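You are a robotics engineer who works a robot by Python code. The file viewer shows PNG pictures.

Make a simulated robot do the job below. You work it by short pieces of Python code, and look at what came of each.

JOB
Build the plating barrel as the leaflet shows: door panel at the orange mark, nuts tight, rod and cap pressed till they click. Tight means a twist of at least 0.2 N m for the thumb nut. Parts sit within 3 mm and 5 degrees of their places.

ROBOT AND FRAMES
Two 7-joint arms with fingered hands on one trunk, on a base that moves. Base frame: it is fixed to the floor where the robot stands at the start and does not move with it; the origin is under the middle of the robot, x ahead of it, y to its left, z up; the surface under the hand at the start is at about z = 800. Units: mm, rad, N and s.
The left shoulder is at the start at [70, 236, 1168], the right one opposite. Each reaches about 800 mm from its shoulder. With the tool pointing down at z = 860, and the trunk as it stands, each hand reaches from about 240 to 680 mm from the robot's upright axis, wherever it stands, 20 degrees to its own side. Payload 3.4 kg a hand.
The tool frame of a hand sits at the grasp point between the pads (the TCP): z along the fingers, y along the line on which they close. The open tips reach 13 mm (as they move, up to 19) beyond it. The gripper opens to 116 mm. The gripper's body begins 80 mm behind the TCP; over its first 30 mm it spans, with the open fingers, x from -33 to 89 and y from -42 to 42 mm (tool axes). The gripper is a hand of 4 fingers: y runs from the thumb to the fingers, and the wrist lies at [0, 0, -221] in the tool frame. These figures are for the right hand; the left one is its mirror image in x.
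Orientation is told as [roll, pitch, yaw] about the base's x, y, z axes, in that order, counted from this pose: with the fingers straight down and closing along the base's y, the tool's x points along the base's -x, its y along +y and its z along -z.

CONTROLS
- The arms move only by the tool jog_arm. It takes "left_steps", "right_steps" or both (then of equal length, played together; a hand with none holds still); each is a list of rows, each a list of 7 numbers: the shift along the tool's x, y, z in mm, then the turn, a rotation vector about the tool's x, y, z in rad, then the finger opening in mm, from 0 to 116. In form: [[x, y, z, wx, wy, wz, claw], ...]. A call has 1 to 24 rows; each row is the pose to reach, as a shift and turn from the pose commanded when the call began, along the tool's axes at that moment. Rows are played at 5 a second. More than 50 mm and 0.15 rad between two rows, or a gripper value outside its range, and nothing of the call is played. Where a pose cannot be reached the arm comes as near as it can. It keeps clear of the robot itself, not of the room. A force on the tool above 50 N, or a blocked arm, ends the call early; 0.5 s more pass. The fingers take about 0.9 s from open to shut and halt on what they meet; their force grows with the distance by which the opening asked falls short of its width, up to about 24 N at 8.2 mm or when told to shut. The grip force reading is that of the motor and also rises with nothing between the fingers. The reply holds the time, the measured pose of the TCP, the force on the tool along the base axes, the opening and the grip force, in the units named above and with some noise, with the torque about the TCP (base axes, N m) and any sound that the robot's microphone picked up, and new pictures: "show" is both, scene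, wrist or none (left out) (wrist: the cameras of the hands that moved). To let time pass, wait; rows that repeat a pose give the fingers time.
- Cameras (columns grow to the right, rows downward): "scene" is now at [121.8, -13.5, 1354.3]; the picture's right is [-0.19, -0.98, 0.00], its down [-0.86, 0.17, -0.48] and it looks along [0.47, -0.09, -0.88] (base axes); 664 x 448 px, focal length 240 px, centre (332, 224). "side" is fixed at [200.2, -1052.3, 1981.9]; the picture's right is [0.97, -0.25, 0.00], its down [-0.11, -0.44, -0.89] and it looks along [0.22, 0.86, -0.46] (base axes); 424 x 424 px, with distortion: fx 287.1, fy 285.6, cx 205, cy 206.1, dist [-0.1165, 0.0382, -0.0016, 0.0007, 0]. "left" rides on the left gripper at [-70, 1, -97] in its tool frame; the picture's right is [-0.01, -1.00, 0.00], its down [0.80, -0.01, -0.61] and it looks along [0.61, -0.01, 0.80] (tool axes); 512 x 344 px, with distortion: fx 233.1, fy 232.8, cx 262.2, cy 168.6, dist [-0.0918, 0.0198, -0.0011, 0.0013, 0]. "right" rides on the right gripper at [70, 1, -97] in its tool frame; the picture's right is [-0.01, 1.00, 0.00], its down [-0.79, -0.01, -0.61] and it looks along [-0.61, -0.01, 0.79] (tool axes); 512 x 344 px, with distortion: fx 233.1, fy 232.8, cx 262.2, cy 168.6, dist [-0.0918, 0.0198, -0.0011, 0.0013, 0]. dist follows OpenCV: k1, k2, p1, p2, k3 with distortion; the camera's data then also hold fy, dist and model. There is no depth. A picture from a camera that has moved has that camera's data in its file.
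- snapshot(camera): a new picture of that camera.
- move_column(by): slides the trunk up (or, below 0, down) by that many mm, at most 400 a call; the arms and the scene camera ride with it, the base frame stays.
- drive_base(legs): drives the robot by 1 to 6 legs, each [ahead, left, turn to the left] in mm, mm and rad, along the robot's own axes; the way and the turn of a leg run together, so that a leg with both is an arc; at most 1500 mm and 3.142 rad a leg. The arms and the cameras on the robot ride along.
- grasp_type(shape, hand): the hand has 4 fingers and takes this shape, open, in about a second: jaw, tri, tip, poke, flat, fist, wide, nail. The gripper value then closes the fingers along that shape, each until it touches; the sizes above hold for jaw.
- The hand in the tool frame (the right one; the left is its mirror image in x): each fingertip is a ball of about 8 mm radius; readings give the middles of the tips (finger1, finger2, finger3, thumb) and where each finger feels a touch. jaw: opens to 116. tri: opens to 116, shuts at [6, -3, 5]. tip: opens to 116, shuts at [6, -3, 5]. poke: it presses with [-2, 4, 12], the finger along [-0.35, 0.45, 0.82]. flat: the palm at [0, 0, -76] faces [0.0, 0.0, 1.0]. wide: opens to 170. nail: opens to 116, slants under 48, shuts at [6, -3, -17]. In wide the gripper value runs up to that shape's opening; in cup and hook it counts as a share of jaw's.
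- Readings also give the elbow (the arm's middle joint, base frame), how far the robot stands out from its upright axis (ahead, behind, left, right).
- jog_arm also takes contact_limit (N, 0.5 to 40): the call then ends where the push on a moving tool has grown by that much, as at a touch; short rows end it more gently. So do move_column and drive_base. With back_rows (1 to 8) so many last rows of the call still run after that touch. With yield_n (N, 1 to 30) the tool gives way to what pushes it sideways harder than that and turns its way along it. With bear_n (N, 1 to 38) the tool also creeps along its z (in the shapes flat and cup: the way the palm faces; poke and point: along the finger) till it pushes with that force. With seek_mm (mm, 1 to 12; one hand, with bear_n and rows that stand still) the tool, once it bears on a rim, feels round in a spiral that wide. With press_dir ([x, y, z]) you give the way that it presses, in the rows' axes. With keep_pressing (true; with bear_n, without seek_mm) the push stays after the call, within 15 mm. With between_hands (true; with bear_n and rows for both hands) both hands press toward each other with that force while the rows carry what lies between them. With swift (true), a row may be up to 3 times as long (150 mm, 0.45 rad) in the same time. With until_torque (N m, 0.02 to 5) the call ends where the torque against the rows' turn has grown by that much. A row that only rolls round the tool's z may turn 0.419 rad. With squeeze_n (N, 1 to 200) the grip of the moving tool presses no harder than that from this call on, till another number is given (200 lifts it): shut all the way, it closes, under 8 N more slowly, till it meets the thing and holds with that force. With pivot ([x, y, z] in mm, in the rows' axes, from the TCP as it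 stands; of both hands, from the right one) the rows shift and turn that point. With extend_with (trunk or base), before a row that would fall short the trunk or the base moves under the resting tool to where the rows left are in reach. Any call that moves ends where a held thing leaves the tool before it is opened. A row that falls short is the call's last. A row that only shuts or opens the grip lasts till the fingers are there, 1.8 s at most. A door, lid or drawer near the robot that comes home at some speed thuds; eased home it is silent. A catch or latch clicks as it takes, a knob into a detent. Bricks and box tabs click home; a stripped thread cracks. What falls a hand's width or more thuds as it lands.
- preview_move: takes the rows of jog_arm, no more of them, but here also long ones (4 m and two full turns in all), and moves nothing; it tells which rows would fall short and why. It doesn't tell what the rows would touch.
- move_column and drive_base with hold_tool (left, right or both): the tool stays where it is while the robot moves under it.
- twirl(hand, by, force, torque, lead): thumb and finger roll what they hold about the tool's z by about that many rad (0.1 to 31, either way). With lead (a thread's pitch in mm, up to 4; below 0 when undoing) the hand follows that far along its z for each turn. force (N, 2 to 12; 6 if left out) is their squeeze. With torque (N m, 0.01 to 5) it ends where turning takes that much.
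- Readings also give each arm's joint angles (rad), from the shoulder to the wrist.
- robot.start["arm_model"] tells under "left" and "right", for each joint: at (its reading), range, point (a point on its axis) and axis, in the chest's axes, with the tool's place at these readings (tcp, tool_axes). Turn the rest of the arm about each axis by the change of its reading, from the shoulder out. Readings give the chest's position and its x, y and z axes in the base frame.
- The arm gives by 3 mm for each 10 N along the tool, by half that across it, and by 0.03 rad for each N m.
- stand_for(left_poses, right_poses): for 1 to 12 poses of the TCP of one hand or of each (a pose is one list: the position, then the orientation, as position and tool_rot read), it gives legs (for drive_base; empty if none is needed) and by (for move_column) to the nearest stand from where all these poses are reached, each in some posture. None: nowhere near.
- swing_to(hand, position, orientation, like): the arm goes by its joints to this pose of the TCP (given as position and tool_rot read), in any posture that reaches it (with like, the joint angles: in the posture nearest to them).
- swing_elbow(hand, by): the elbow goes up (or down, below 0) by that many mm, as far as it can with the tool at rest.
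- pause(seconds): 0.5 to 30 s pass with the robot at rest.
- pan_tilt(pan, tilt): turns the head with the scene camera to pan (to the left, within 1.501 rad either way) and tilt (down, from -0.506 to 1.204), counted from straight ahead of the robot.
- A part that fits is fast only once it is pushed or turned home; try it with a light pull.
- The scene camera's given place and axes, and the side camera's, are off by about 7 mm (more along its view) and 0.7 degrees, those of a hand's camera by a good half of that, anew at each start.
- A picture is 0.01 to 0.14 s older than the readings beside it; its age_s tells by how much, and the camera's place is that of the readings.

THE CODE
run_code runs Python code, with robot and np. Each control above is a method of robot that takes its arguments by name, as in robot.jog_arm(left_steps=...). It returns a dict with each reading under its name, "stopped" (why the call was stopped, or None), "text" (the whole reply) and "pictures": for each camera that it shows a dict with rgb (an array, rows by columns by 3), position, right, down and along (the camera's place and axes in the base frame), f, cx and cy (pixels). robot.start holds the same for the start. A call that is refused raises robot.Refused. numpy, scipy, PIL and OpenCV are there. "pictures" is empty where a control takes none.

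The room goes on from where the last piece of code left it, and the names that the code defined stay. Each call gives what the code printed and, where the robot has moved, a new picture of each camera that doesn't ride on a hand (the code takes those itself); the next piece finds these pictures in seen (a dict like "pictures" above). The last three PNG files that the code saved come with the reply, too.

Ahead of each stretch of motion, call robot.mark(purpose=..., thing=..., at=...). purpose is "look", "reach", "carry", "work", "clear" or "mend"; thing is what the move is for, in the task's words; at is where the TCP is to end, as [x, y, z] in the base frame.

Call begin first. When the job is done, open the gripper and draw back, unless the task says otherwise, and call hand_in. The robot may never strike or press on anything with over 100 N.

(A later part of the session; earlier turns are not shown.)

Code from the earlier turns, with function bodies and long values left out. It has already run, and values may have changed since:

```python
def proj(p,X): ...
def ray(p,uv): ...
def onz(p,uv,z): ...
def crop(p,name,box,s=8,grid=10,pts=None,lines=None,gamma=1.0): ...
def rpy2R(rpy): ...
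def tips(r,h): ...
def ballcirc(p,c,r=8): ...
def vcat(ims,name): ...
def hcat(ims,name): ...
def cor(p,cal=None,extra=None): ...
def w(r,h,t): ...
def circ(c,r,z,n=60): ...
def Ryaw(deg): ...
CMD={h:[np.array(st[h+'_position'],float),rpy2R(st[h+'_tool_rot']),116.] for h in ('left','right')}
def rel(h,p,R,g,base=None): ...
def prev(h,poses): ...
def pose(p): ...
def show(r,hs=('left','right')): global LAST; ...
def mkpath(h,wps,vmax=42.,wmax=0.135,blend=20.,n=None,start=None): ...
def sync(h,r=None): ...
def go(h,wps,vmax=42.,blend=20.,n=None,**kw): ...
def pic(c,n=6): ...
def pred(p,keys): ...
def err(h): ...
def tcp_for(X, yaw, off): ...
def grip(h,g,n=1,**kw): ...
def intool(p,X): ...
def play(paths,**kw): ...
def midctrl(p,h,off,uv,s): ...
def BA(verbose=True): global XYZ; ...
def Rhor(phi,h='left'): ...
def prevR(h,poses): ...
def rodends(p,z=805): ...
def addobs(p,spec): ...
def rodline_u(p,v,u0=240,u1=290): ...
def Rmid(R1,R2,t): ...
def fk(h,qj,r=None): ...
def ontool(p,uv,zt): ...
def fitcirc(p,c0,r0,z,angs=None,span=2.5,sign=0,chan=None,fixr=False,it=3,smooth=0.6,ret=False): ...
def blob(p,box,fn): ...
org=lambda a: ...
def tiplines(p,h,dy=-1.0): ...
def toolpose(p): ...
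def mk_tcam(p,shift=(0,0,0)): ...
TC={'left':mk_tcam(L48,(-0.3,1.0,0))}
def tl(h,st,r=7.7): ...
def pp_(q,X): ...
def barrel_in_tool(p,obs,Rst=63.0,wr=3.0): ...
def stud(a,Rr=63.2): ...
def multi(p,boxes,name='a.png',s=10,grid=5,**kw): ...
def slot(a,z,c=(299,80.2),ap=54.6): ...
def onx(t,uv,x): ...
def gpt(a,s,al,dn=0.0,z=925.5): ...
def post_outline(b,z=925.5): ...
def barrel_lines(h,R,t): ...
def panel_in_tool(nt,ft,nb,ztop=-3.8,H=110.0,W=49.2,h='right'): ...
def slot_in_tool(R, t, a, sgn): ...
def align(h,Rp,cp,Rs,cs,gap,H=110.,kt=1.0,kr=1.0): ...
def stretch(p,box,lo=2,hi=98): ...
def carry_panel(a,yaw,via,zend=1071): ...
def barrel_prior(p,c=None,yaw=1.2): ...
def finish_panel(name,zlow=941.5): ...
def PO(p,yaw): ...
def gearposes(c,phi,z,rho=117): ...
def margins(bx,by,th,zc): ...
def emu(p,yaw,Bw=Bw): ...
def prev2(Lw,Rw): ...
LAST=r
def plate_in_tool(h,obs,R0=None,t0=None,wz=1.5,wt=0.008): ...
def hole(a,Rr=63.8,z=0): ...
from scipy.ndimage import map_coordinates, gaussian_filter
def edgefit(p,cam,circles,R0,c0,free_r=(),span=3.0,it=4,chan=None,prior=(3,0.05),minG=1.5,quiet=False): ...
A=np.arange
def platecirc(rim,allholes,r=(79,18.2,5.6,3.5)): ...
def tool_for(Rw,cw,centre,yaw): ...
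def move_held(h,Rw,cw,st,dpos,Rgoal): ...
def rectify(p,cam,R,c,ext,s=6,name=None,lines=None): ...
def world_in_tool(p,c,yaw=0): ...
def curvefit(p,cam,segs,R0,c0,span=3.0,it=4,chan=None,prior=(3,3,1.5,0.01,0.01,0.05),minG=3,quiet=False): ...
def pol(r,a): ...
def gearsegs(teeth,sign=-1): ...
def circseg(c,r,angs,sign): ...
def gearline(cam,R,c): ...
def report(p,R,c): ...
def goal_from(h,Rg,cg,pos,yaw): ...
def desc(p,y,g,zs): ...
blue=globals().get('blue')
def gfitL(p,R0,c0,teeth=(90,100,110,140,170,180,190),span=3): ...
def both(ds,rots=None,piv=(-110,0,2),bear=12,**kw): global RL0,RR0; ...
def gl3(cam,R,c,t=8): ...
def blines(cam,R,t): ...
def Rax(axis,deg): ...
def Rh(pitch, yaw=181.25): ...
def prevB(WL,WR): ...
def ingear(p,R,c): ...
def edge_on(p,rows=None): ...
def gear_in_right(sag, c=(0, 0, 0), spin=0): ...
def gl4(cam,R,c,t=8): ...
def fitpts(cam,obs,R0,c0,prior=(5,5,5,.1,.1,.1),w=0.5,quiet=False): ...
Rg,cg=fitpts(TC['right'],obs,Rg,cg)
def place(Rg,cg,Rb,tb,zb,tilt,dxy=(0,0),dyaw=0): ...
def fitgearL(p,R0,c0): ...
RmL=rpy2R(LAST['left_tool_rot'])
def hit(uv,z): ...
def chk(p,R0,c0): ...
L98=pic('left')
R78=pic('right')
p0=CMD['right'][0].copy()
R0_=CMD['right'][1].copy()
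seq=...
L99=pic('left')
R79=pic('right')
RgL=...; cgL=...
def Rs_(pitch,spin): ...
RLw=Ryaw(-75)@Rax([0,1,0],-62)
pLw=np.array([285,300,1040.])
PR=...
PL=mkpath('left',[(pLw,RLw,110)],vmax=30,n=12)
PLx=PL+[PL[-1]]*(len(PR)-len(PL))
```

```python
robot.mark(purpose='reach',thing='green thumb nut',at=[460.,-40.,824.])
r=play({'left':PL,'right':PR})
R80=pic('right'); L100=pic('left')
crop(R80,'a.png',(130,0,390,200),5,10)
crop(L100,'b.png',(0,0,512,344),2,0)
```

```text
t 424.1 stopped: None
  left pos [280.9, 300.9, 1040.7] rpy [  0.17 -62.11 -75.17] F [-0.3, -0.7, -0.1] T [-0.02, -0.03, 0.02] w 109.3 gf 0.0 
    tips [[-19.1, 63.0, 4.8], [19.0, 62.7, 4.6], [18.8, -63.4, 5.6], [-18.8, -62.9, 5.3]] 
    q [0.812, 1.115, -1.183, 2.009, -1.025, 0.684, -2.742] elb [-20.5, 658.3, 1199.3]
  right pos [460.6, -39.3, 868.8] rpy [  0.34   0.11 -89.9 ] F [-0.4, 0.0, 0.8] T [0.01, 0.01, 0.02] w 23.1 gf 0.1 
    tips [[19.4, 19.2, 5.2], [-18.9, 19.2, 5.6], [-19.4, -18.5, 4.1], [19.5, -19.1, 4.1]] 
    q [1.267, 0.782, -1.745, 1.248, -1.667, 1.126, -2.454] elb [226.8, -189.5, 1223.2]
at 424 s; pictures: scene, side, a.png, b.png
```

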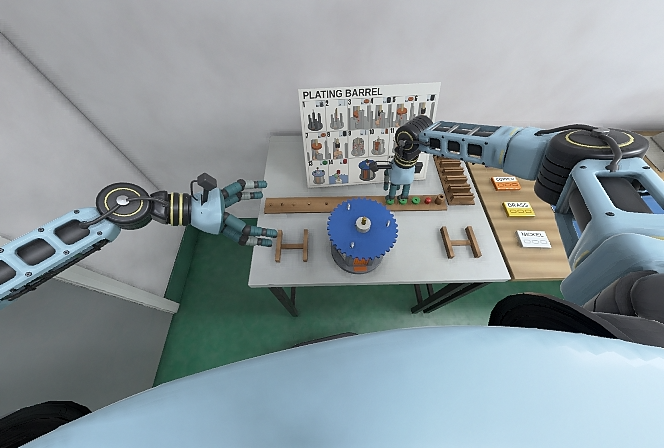

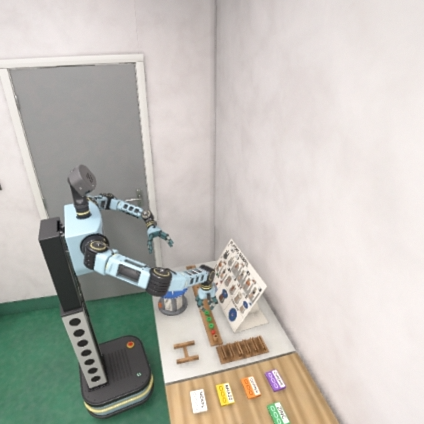

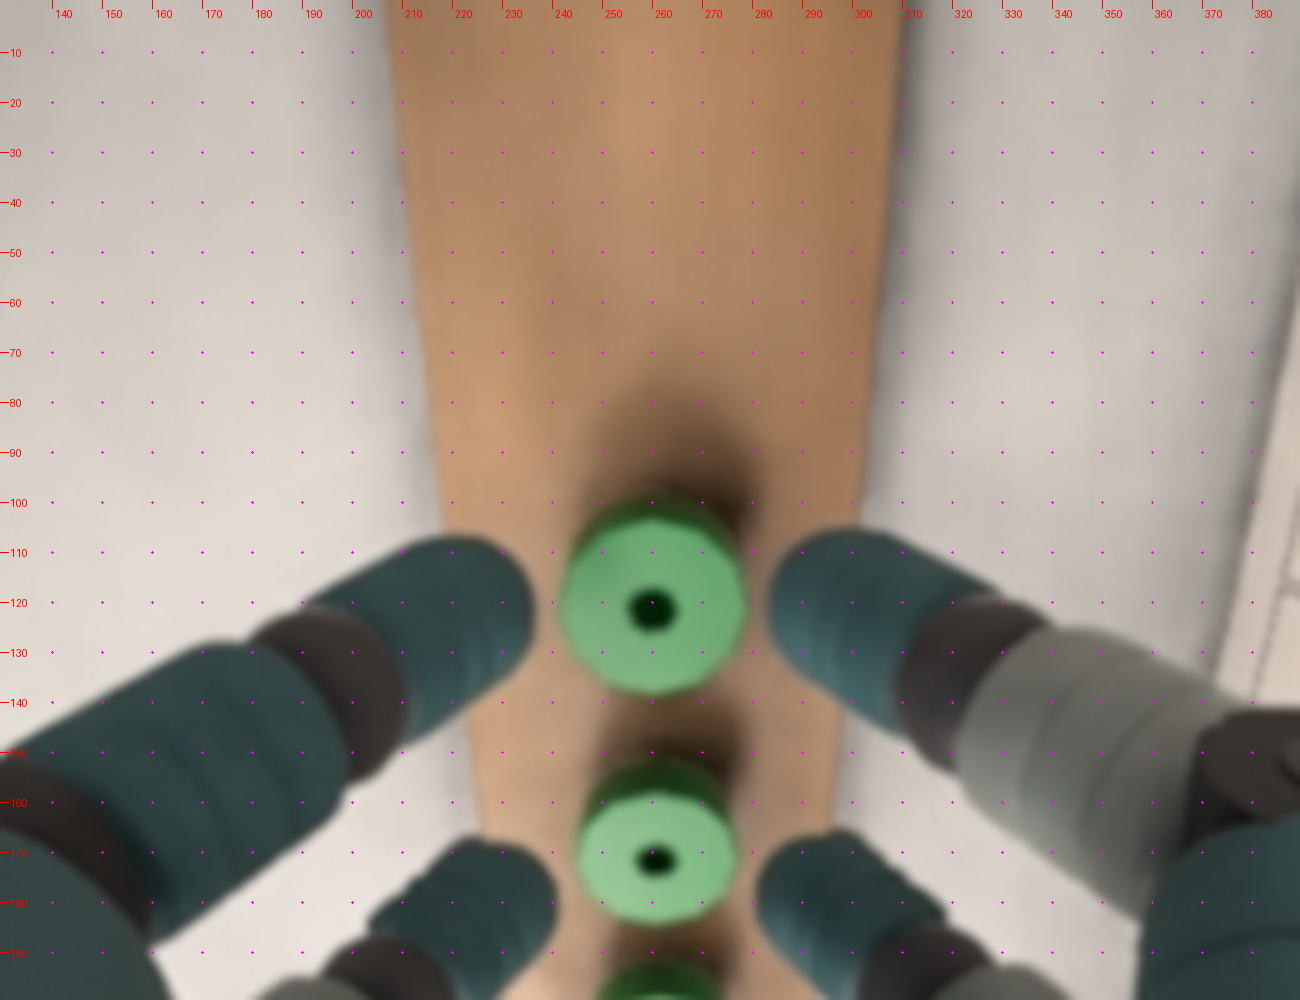

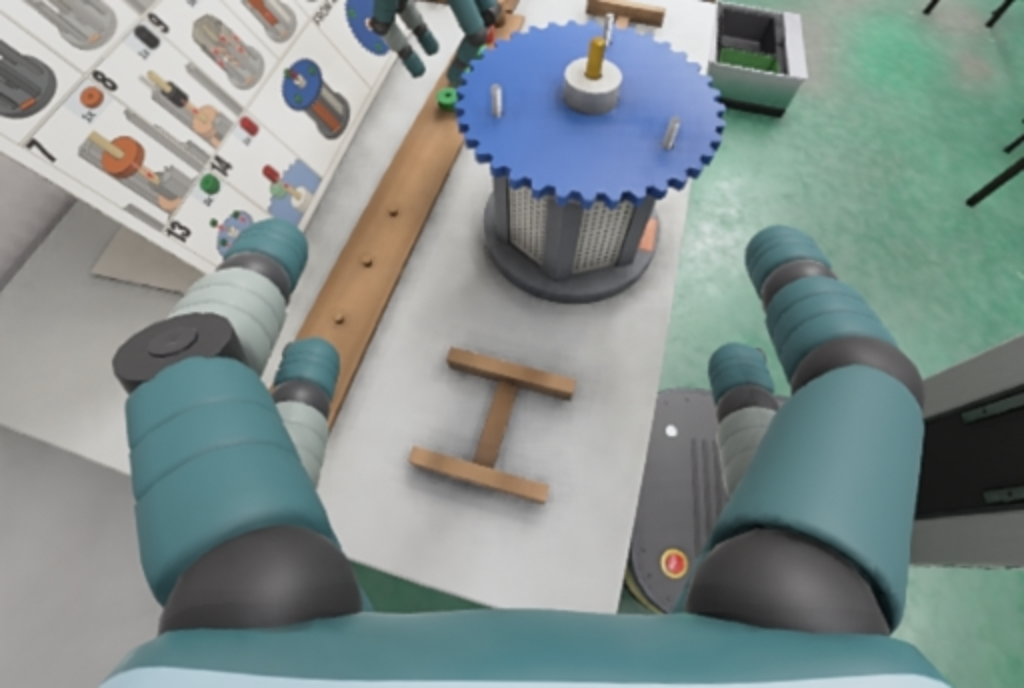

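```python
st=LAST; Rm=rpy2R(st['right_tool_rot']); pm=np.array(st['right_position'])
for zt in (43,45.5,48,51):
    X=onz(TC['right'],[(260.3,121.5),(261,171.8),(241.7,121),(278.8,121),(260.5,103.3),(260.5,138.5),(255.3,121.5),(265.3,121.5)],zt)
    print(zt,(pm+Rm@X[0]).round(1),(pm+Rm@X[1]).round(1),'w',np.linalg.norm(X[2]-X[3]).round(1),np.linalg.norm(X[4]-X[5]).round(1),'hole',np.linalg.norm(X[6]-X[7]).round(1),X[0].round(1))
crop(R80,'a.png',(232,90,292,190),12,5,gamma=0.7)
crop(L100,'b.png',(205,0,365,80),8,5,gamma=0.8)
```

```text
43 [460.5 -37.9 825.8] [460.4 -80.1 825.7] w 24.4 25.4 hole 6.6 [ 1.3 -0.4 43. ]
45.5 [460.5 -39.1 823.3] [460.4 -82.  823.2] w 24.9 25.9 hole 6.7 [ 0.1 -0.4 45.5]
48 [460.5 -40.3 820.8] [460.4 -84.  820.7] w 25.3 26.3 hole 6.8 [-1.1 -0.4 48. ]
51 [460.5 -41.8 817.8] [460.5 -86.3 817.7] w 25.8 26.9 hole 7.0 [-2.6 -0.4 51. ]
at 424 s; pictures: a.png, b.png
```

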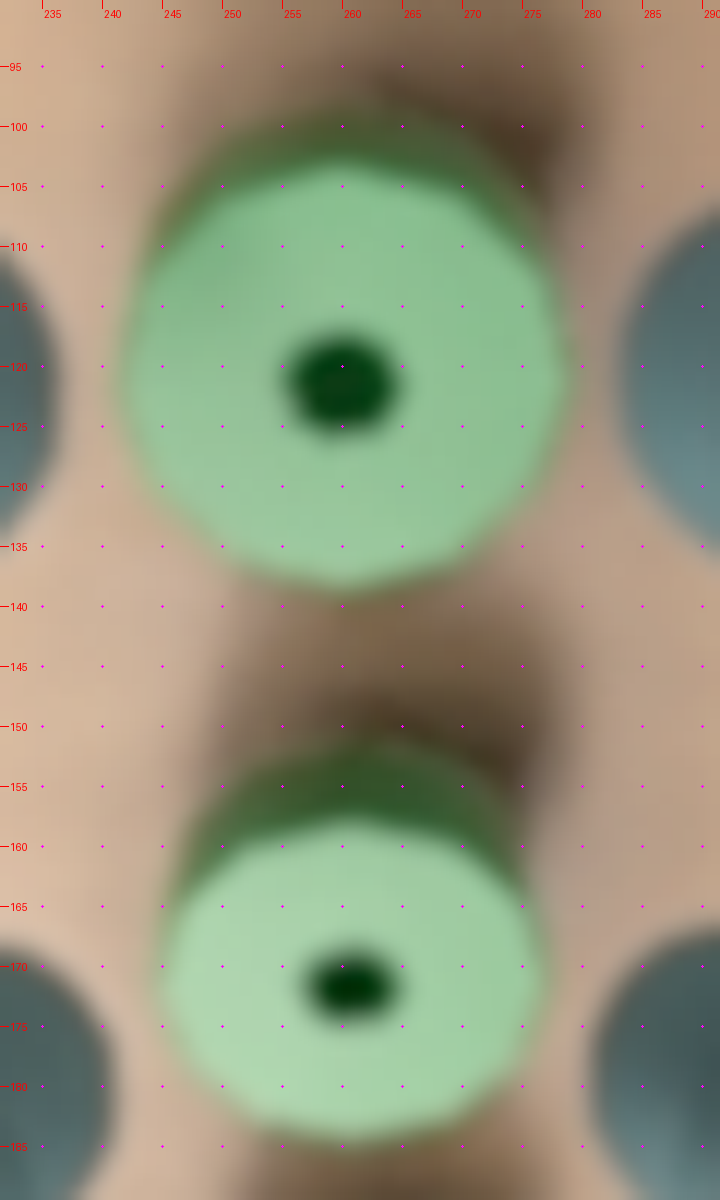

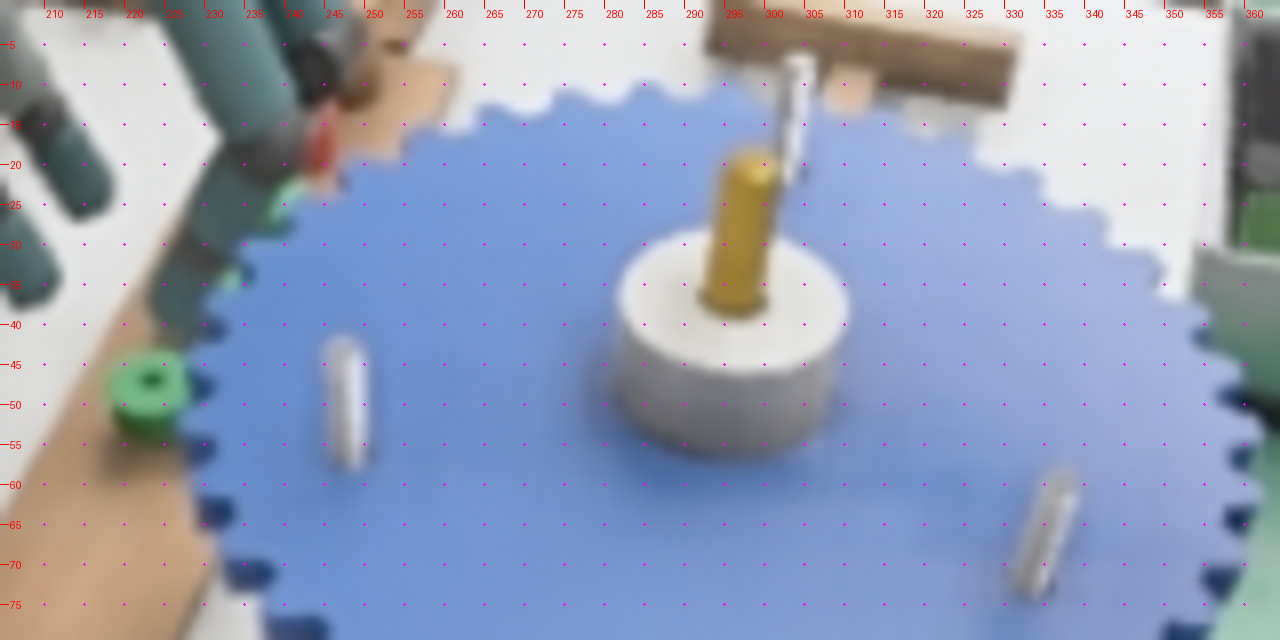

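```python
p1=CMD['right'][0]+CMD['right'][1]@np.array([0,-0.5,44.6])
r=go('right',[(p1,None,18)],vmax=14,contact_limit=3)
R81=pic('right')
crop(R81,'a.png',(190,90,330,230),8,10,gamma=0.7,lines=[proj(TC['right'],circ((0,0),13,0.9))]+tl('right',LAST))
```

```text
t 426.3 stopped: None
  right pos [458.6, -38.0, 823.2] rpy [  0.4    0.06 -89.95] F [-0.3, -0.1, -0.8] T [0.03, 0.0, 0.05] w 18.5 gf 0.1 
    tips [[19.4, 17.2, 5.1], [-19.6, 16.7, 3.9], [-19.3, -17.8, 3.5], [19.1, -16.8, 5.4]] 
    q [1.18, 0.703, -1.751, 1.114, -1.667, 1.045, -2.499] elb [225.5, -173.0, 1200.6]
  cmd [459.5 -40.  823.4] [  0.   0. -90.] err [-0.9  2.  -0.2] [ 0.06 -0.4   0.05]
at 426 s; pictures: scene, side, a.png
```

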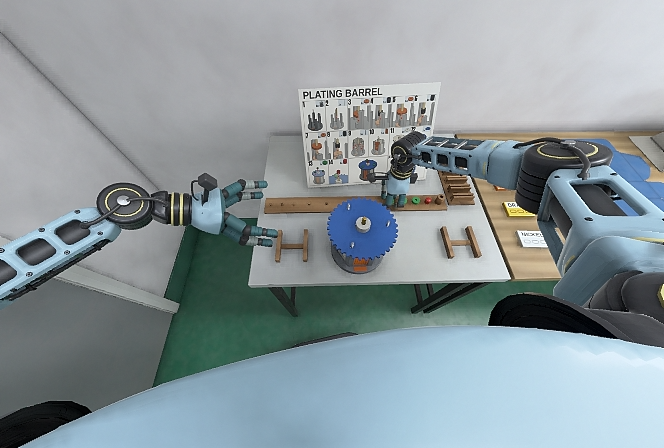

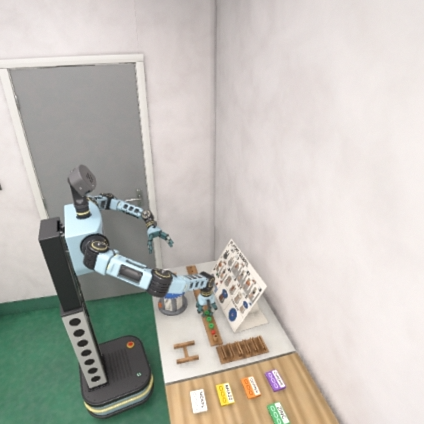

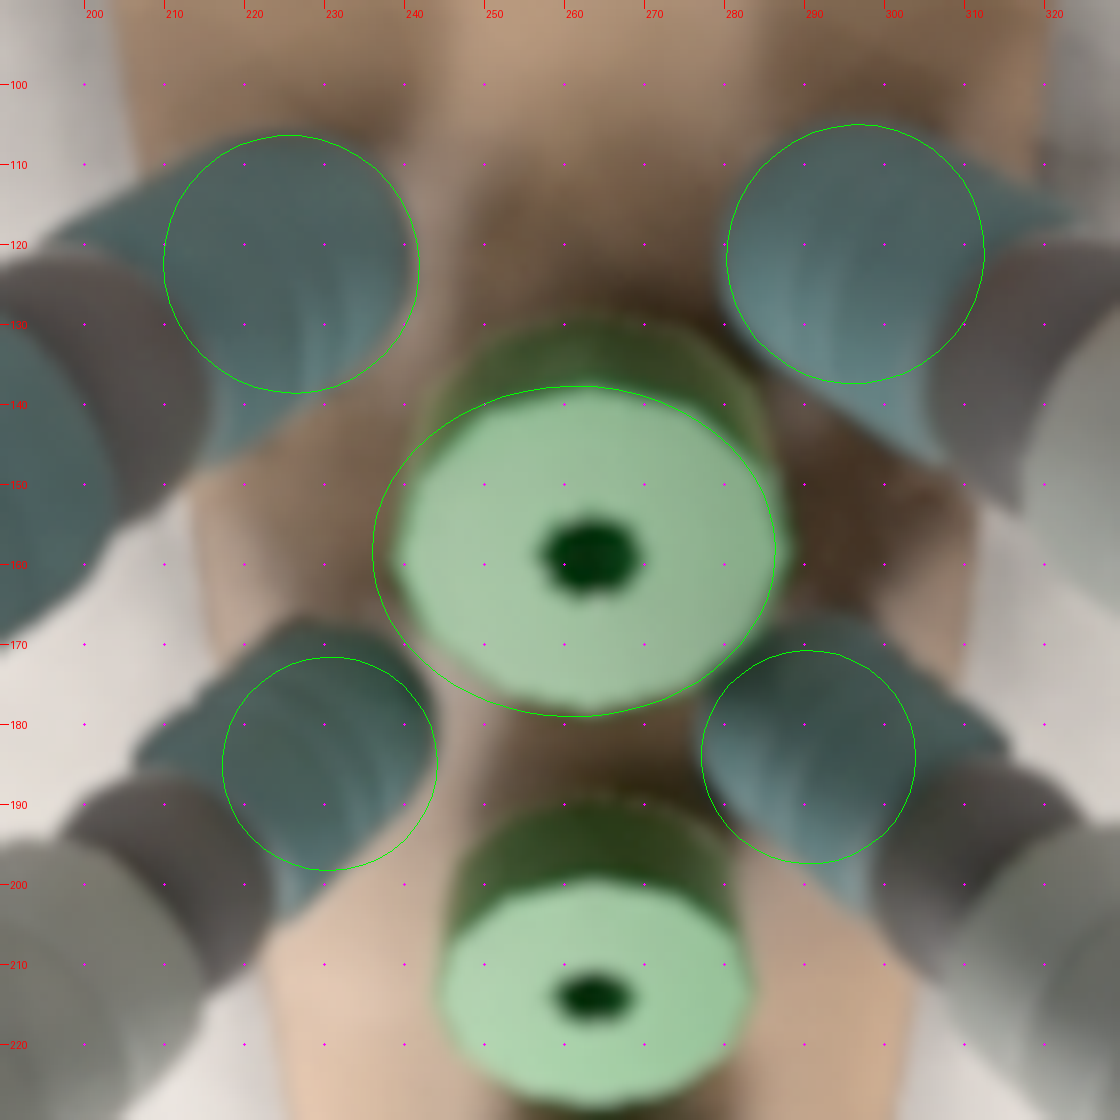

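```python
p1=CMD['right'][0]+CMD['right'][1]@np.array([0,1.1,0])
r=play({'right':[(p1,CMD['right'][1].copy(),g) for g in (10,4,0,0,0)]})
R82=pic('right')
crop(R82,'a.png',(190,90,330,230),8,10,gamma=0.7,lines=[proj(TC['right'],circ((0,0),13,0.9))])
```

```text
t 428.1 stopped: None
  right pos [460.0, -38.3, 824.6] rpy [  0.46   0.06 -90.07] F [-0.7, 0.5, 0.2] T [0.02, 0.0, 0.02] w 0.3 gf 24.7 
    tips [[19.1, 2.6, 4.8], [-18.7, 2.8, 3.4], [-18.9, -3.2, 3.6], [19.1, -2.7, 4.2]] 
    q [1.18, 0.7, -1.751, 1.107, -1.665, 1.045, -2.501] elb [227.9, -172.7, 1198.7]
  + left_mean force : [0.2, 0.02, -0.08]
  + right_mean force : [0.33, 0.09, 0.05]
at 428 s; pictures: scene, side, a.png
```

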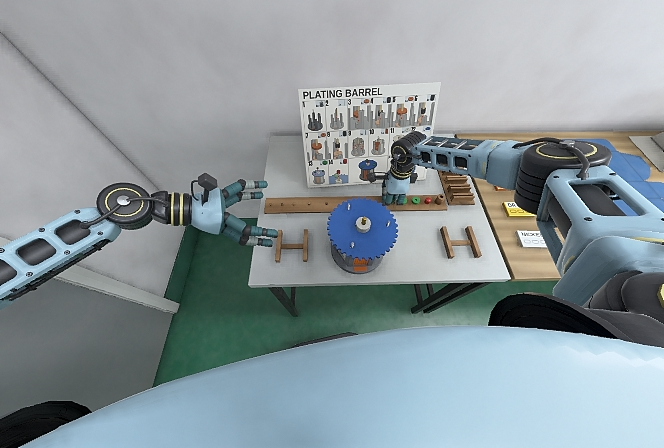

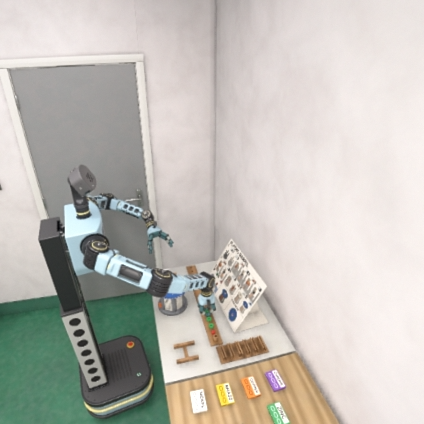

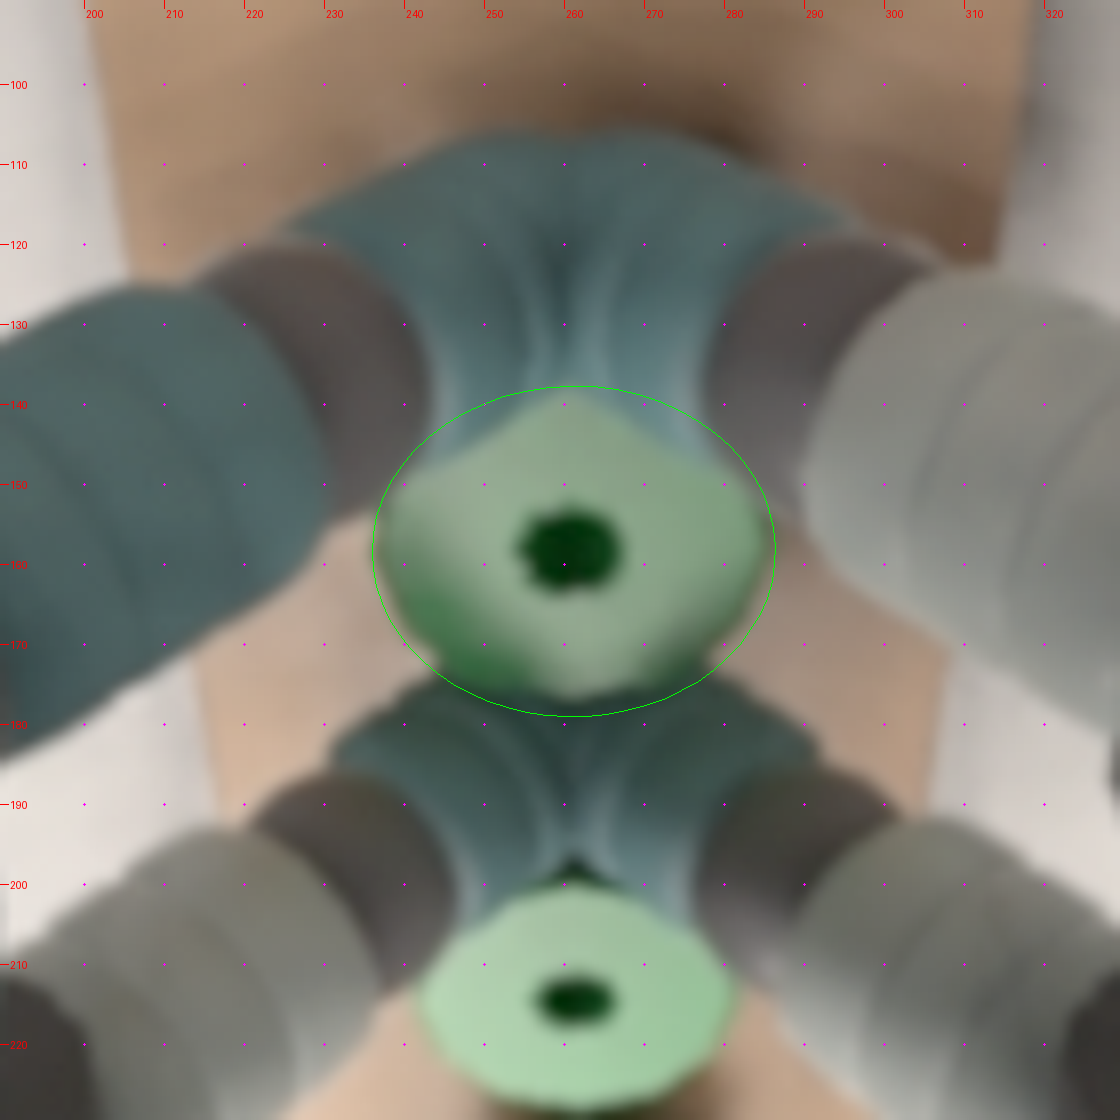

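```python
robot.mark(purpose='carry',thing='green thumb nut',at=[301.,15.,975.])
r=go('right',[(CMD['right'][0]+[0,0,22],None,0)],vmax=7)
R83=pic('right'); L101=pic('left')
crop(R83,'a.png',(190,70,330,230),7,10,gamma=0.7,lines=[proj(TC['right'],circ((0,0),13,0.9))])
crop(L101,'b.png',(190,10,260,70),14,5,gamma=0.8)
```

```text
t 429.4 stopped: None
  right pos [459.9, -38.4, 845.6] rpy [  0.46   0.06 -90.07] F [0.3, -0.2, -0.2] T [-0.02, -0.02, 0.03] w 0.3 gf 24.5 
    tips [[19.1, 2.6, 4.8], [-18.7, 2.8, 3.4], [-18.9, -3.2, 3.6], [19.1, -2.7, 4.2]] 
    q [1.22, 0.74, -1.745, 1.178, -1.67, 1.086, -2.475] elb [228.3, -184.2, 1209.9]
  cmd [460.6 -40.  845.4] [  0.   0. -90.] err [-0.7  1.6  0.2] [ 0.06 -0.46 -0.07]
at 429 s; pictures: scene, side, a.png, b.png
```

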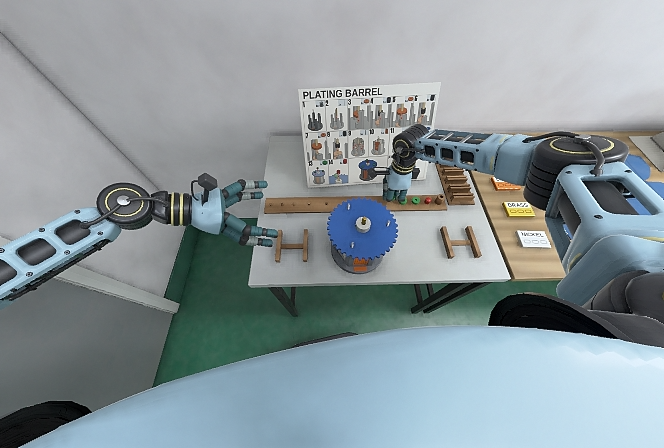

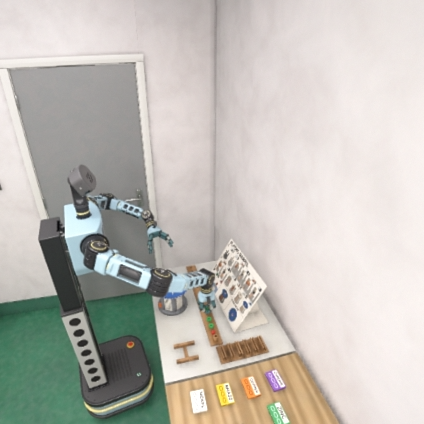

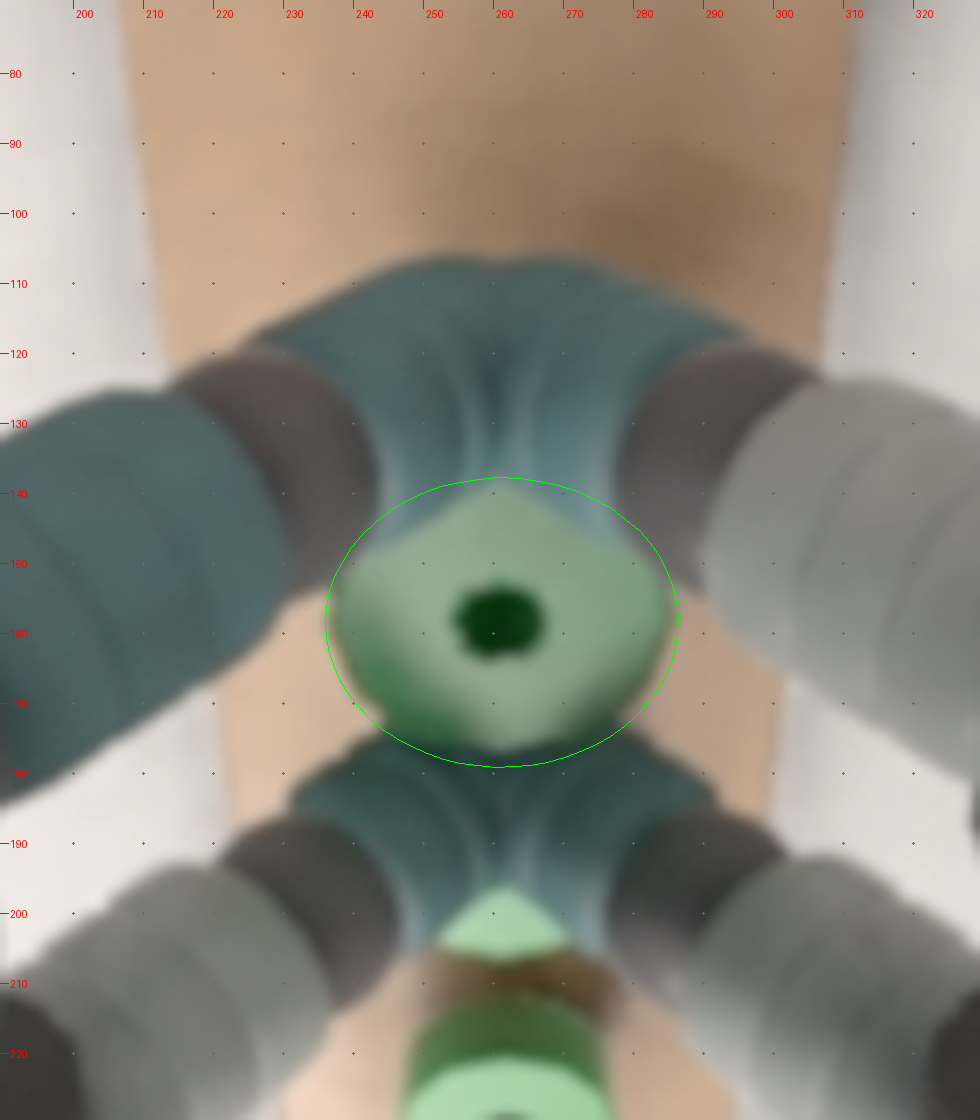

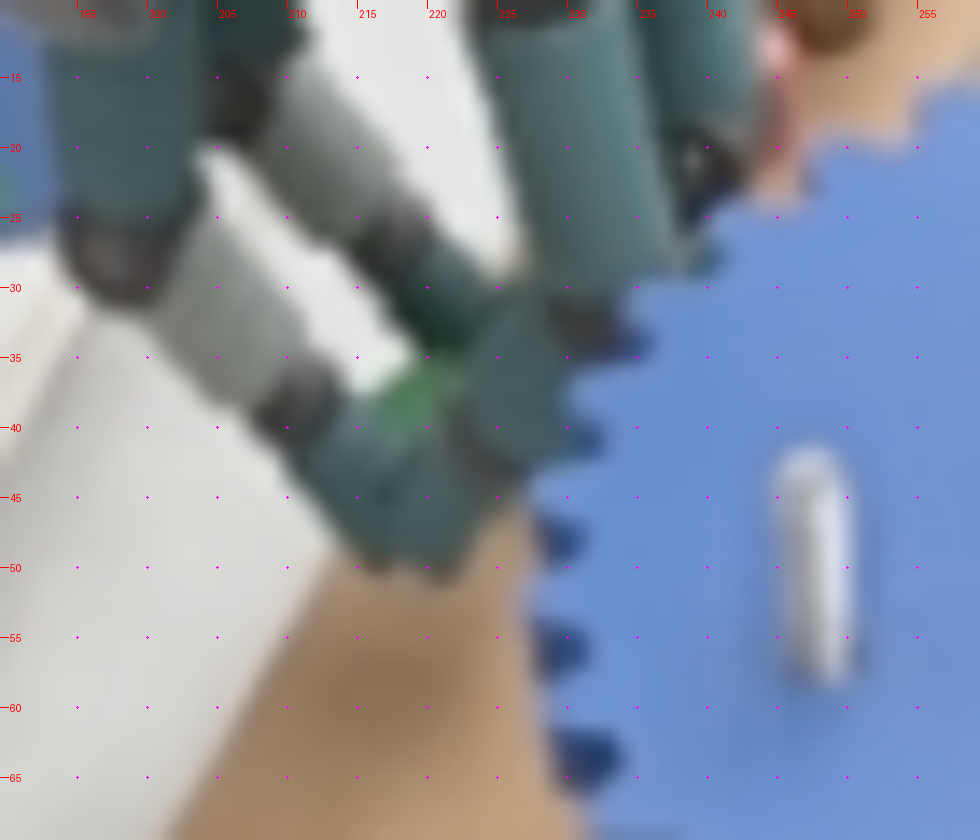

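```python
# studs relative to the seated gear (from L99)
def togear(cam,uv,R,c,z):
    d=R.T@ray(cam,uv)[0]; o=R.T@(cam['position']-c); return o+d*(z-o[2])/d[2]
for n,uv,a in(('C',(289.3,33.3),0),('A',(185.3,125.3),120),('B',(310.3,169.8),240)):
    print(n,[(togear(TC['left'],uv,RgL,cgL,z)-hole(a)).round(2) for z in(17.5,18.5,19.5)])
print('nut',onz(TC['right'],(260.7,158.3),0.9))
r=go('right',[((448,-36,940),280,0),((385,-12,994),302,0),((303,14,992),320,0),((301.2,15,983),322,0)],vmax=35,blend=22)
R84=pic('right'); L102=pic('left')
def gear_prior(p,c=(299.6,78.6,941.3),yaw=271.3): return world_in_tool(p,c,yaw)
Rp,cp=gear_prior(R84)
crop(R84,'a.png',(0,0,512,344),3,0,lines=gl3(TC['right'],Rp,cp)[:1]+gl3(TC['right'],Rp,cp)[2:])
crop(L102,'b.png',(260,0,350,60),12,5)
```

```text
C [array([ 1.01,  0.74, 17.5 ]), array([ 0.56,  0.69, 18.5 ]), array([ 0.11,  0.65, 19.5 ])]
A [array([ 0.06,  0.48, 17.5 ]), array([ 0.12,  0.15, 18.5 ]), array([ 0.18, -0.19, 19.5 ])]
B [array([ 0.33,  1.64, 17.5 ]), array([ 0.39,  1.87, 18.5 ]), array([ 0.44,  2.11, 19.5 ])]
nut [[ 0.92 -0.26  0.9 ]]
t 431.9 stopped: None
  right pos [299.6, 15.8, 982.9] rpy [  0.17  -0.11 -38.16] F [0.3, -0.4, -0.3] T [0.03, -0.02, 0.0] w 0.3 gf 23.4 
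    tips [[19.1, 2.6, 4.8], [-18.7, 2.8, 3.4], [-18.9, -3.2, 3.6], [19.1, -2.7, 4.2]] 
    q [1.485, 1.101, -1.777, 2.164, -1.768, 1.36, -2.775] elb [180.9, -259.3, 1275.4]
  cmd [301.2  15.  983. ] [  0.   0. -38.] err [-1.6  0.8 -0.1] [ 0.06 -0.2  -0.16]
at 432 s; pictures: scene, side, a.png, b.png
```

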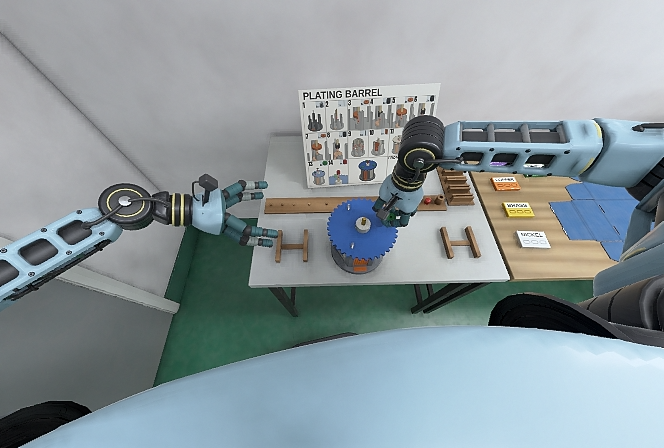

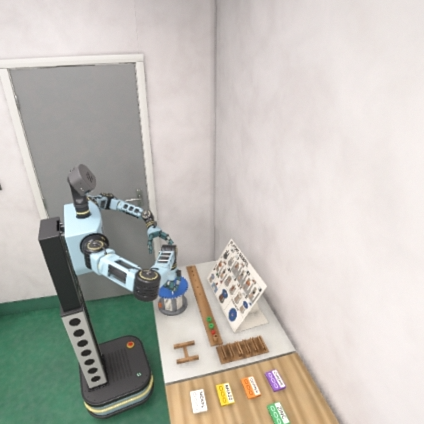

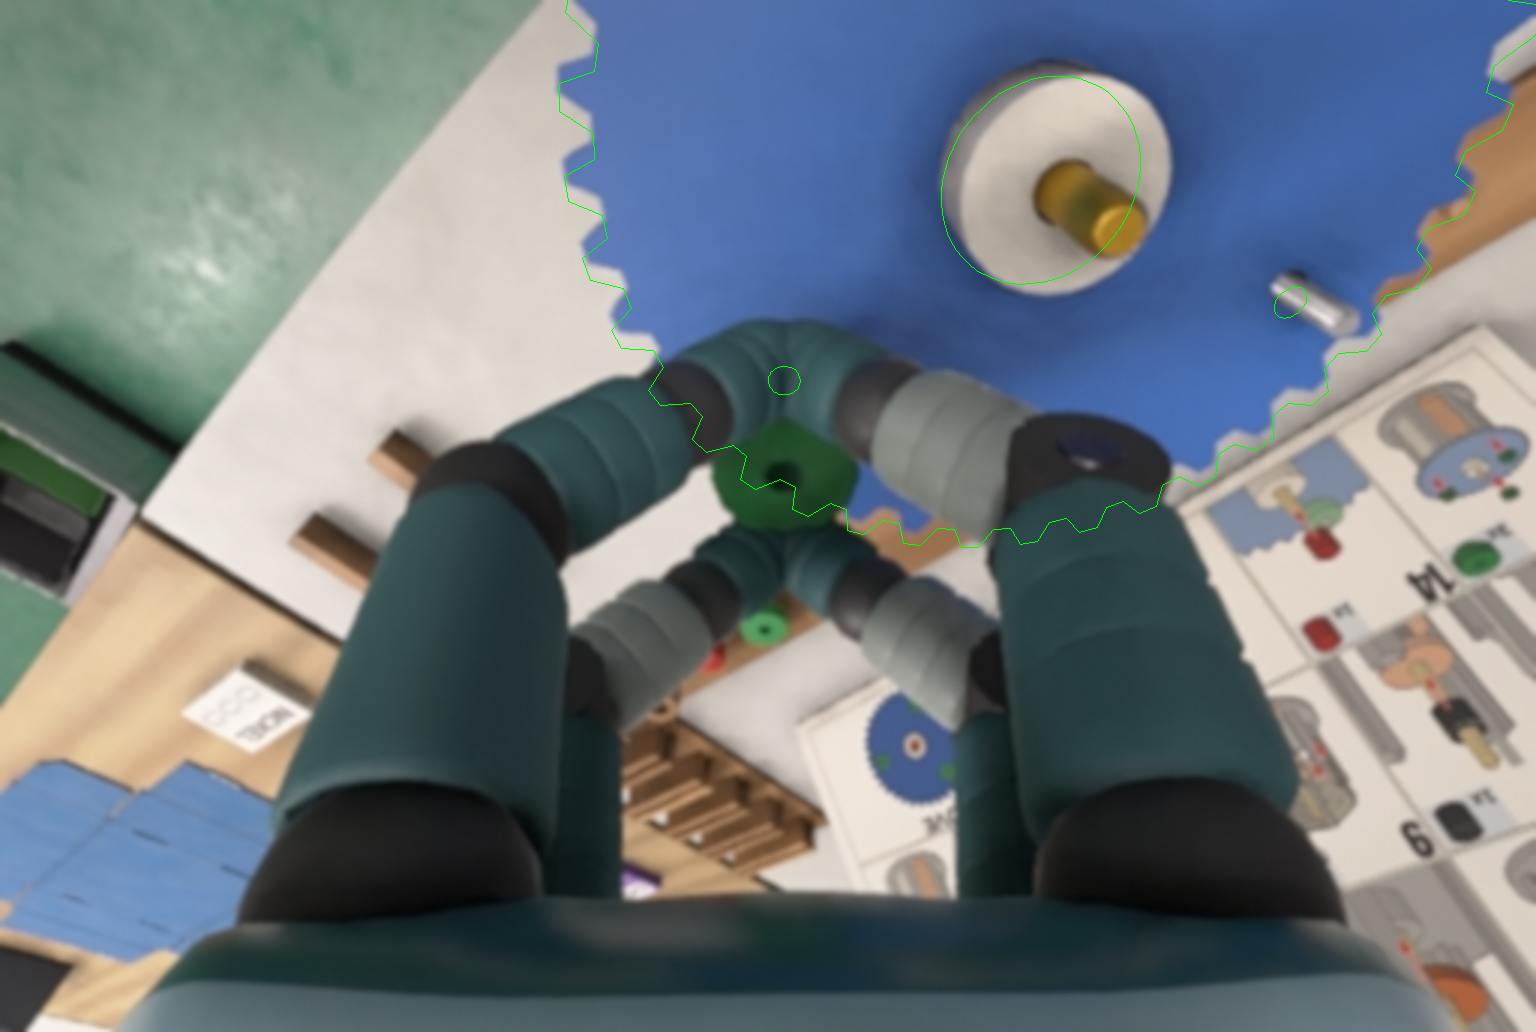

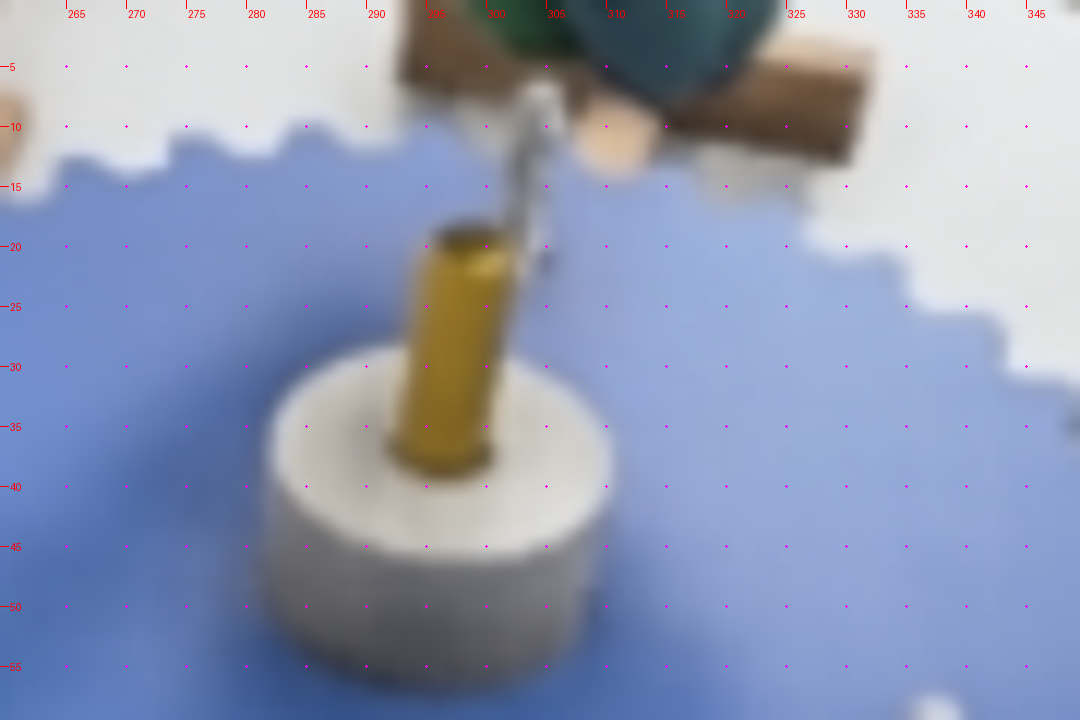

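```python
def fitgearR(p,R0,c0,search=True,quiet=False):
    cam=TC[p['cam']]
    def vis(R,c):
        q=proj(cam,np.array([pol(87,a+2) for a in range(0,360,10)])@R.T+c); Z=(np.array([pol(87,a) for a in range(0,360,10)])@R.T+c-cam['position'])@np.array(cam['along'])
        du=abs(q[:,0]-262)
        lim=np.where(du<140,96+0.3*du,138+(du-140)*3)
        return [a for a,(u,v),l,z in zip(range(0,360,10),q,lim,Z) if 3<v<l and 5<u<507 and z>40]
    t=vis(R0,c0); segs=[gearsegs(t)]
    if search:
        g=gaussian_filter(blue(p['rgb'].astype(float)),1.0); M,N,_=segs[0]; best=(-1e9,)
        for dx in A(-5,5.1,1):
            for dy in A(-5,5.1,1):
                for dz in(-2,0,2):
                    c=c0+[dx,dy,dz]; a=proj(cam,(M-1.2*N)@R0.T+c); b=proj(cam,(M+1.2*N)@R0.T+c)
                    s=(map_coordinates(g,[a[:,1],a[:,0]],order=1,mode='nearest')-map_coordinates(g,[b[:,1],b[:,0]],order=1,mode='nearest')).sum()
                    if s>best[0]: best=(s,c)
        c0=best[1]
    R,c,E=curvefit(p,cam,segs,R0,c0,chan=blue,prior=(3,3,2,.004,.004,.02),it=5,quiet=quiet)
    return R,c
RgR,cgR=fitgearR(R84,Rp,cp); report(R84,RgR,cgR)
def studs_t(R,c,z=18.5): return {n:(c+R@np.array(hole(a,z=z))).round(2) for n,a in(('C',0),('A',120),('B',240))}
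print(studs_t(RgR,cgR))
def glines(cam,R,c): return gl3(cam,R,c)[:1]+[proj(cam,circ(hole(a)[:2],r_,z)@R.T+c) for a in(0,120,240) for r_,z in((3.5,0),(2.3,18.5))]+[proj(cam,circ((0,0),18.2,15.6)@R.T+c),proj(cam,circ((0,0),4,38.5)@R.T+c)]
crop(R84,'a.png',(170,0,512,200),4,0,lines=glines(TC['right'],RgR,cgR)+[proj(TC['right'],circ((0.9,-0.26),3.3,0.9))],gamma=0.7)
crop(R84,'b.png',(230,130,295,185),14,5,gamma=0.55,lines=[proj(TC['right'],circ((0.9,-0.26),r_,0.9)) for r_ in(3.3,13)])
```

```text
n 75 of 80 med px 0.1 c [41.73 48.9  43.41] drot [ 0.01  0.24 -0.04]
   base: [297.15  80.08 939.55] rot [  0.19   0.18 -88.74]
{'C': array([ 1.13, -0.39, 25.11]), 'A': array([ 19.22, 108.63,  24.99]), 'B': array([104.58,  38.46,  24.64])}
at 432 s; pictures: a.png, b.png
```

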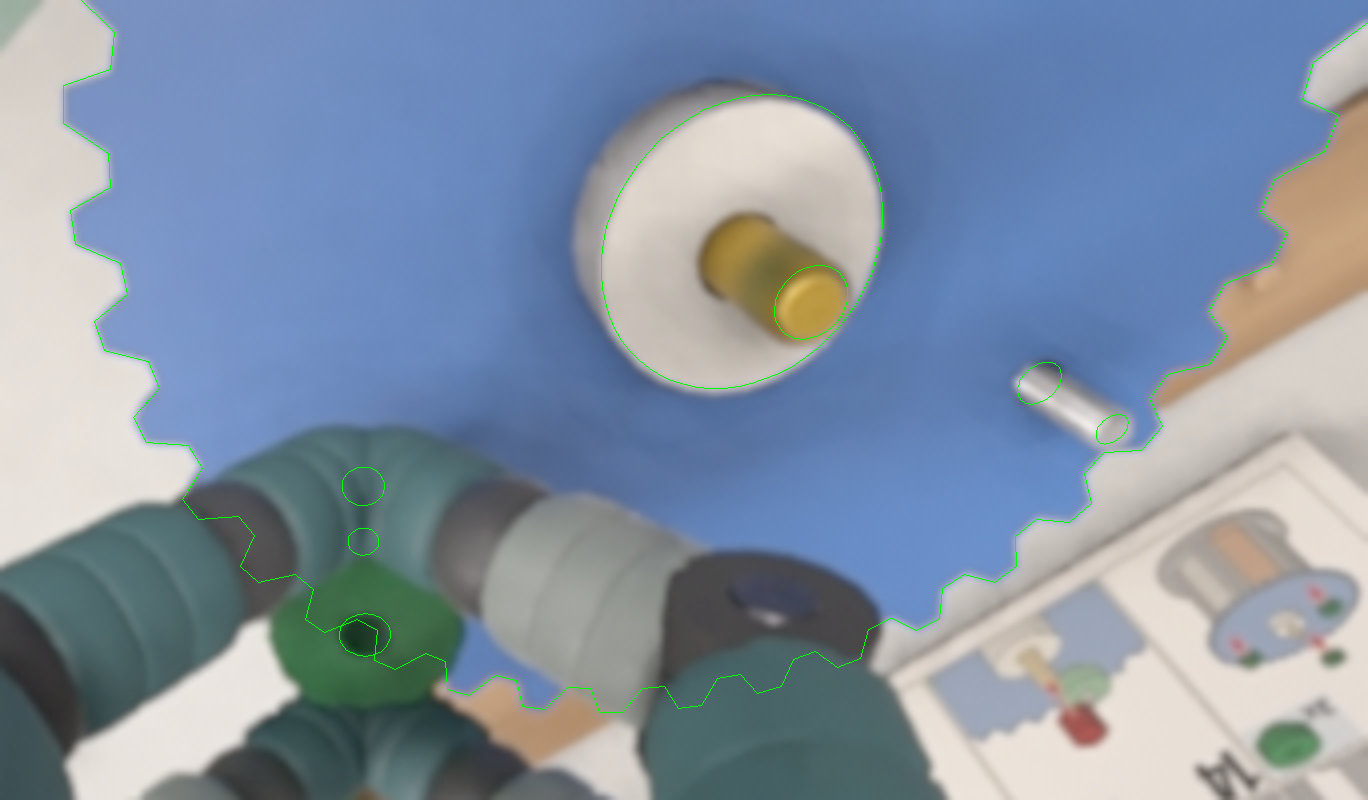

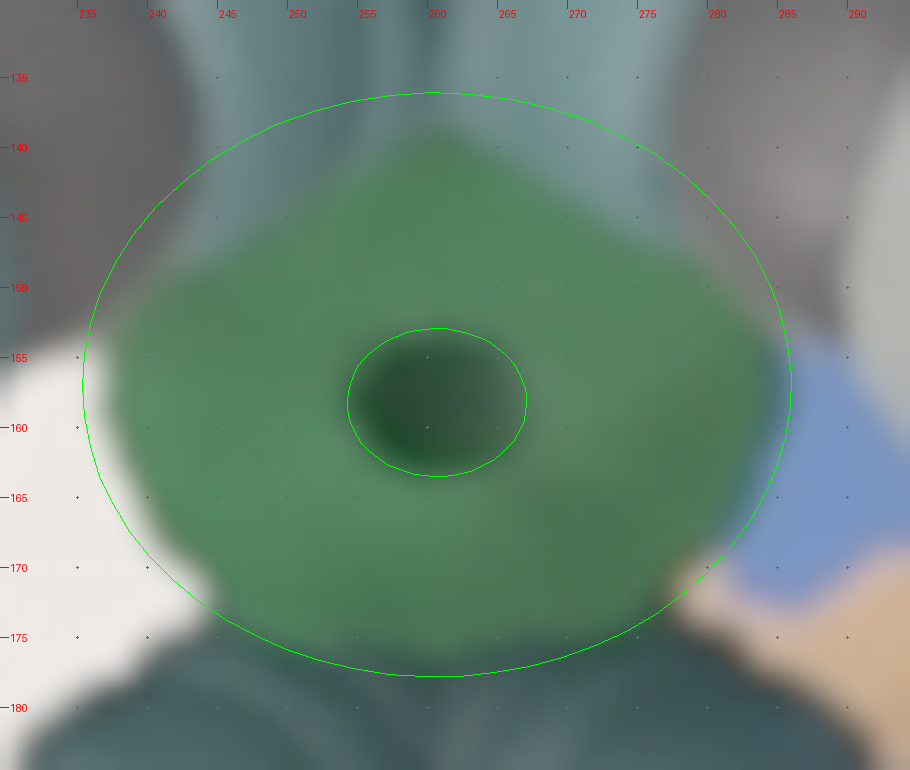

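```python
multi(L99,[(175,113,203,141),(295,155,323,183),(275,25,303,53),(234,82,290,138)],'a.png',s=11,grid=0,lines=glines(TC['left'],RgL,cgL)[1:],gamma=1.0)
```

```text
at 432 s; pictures: a.png
```

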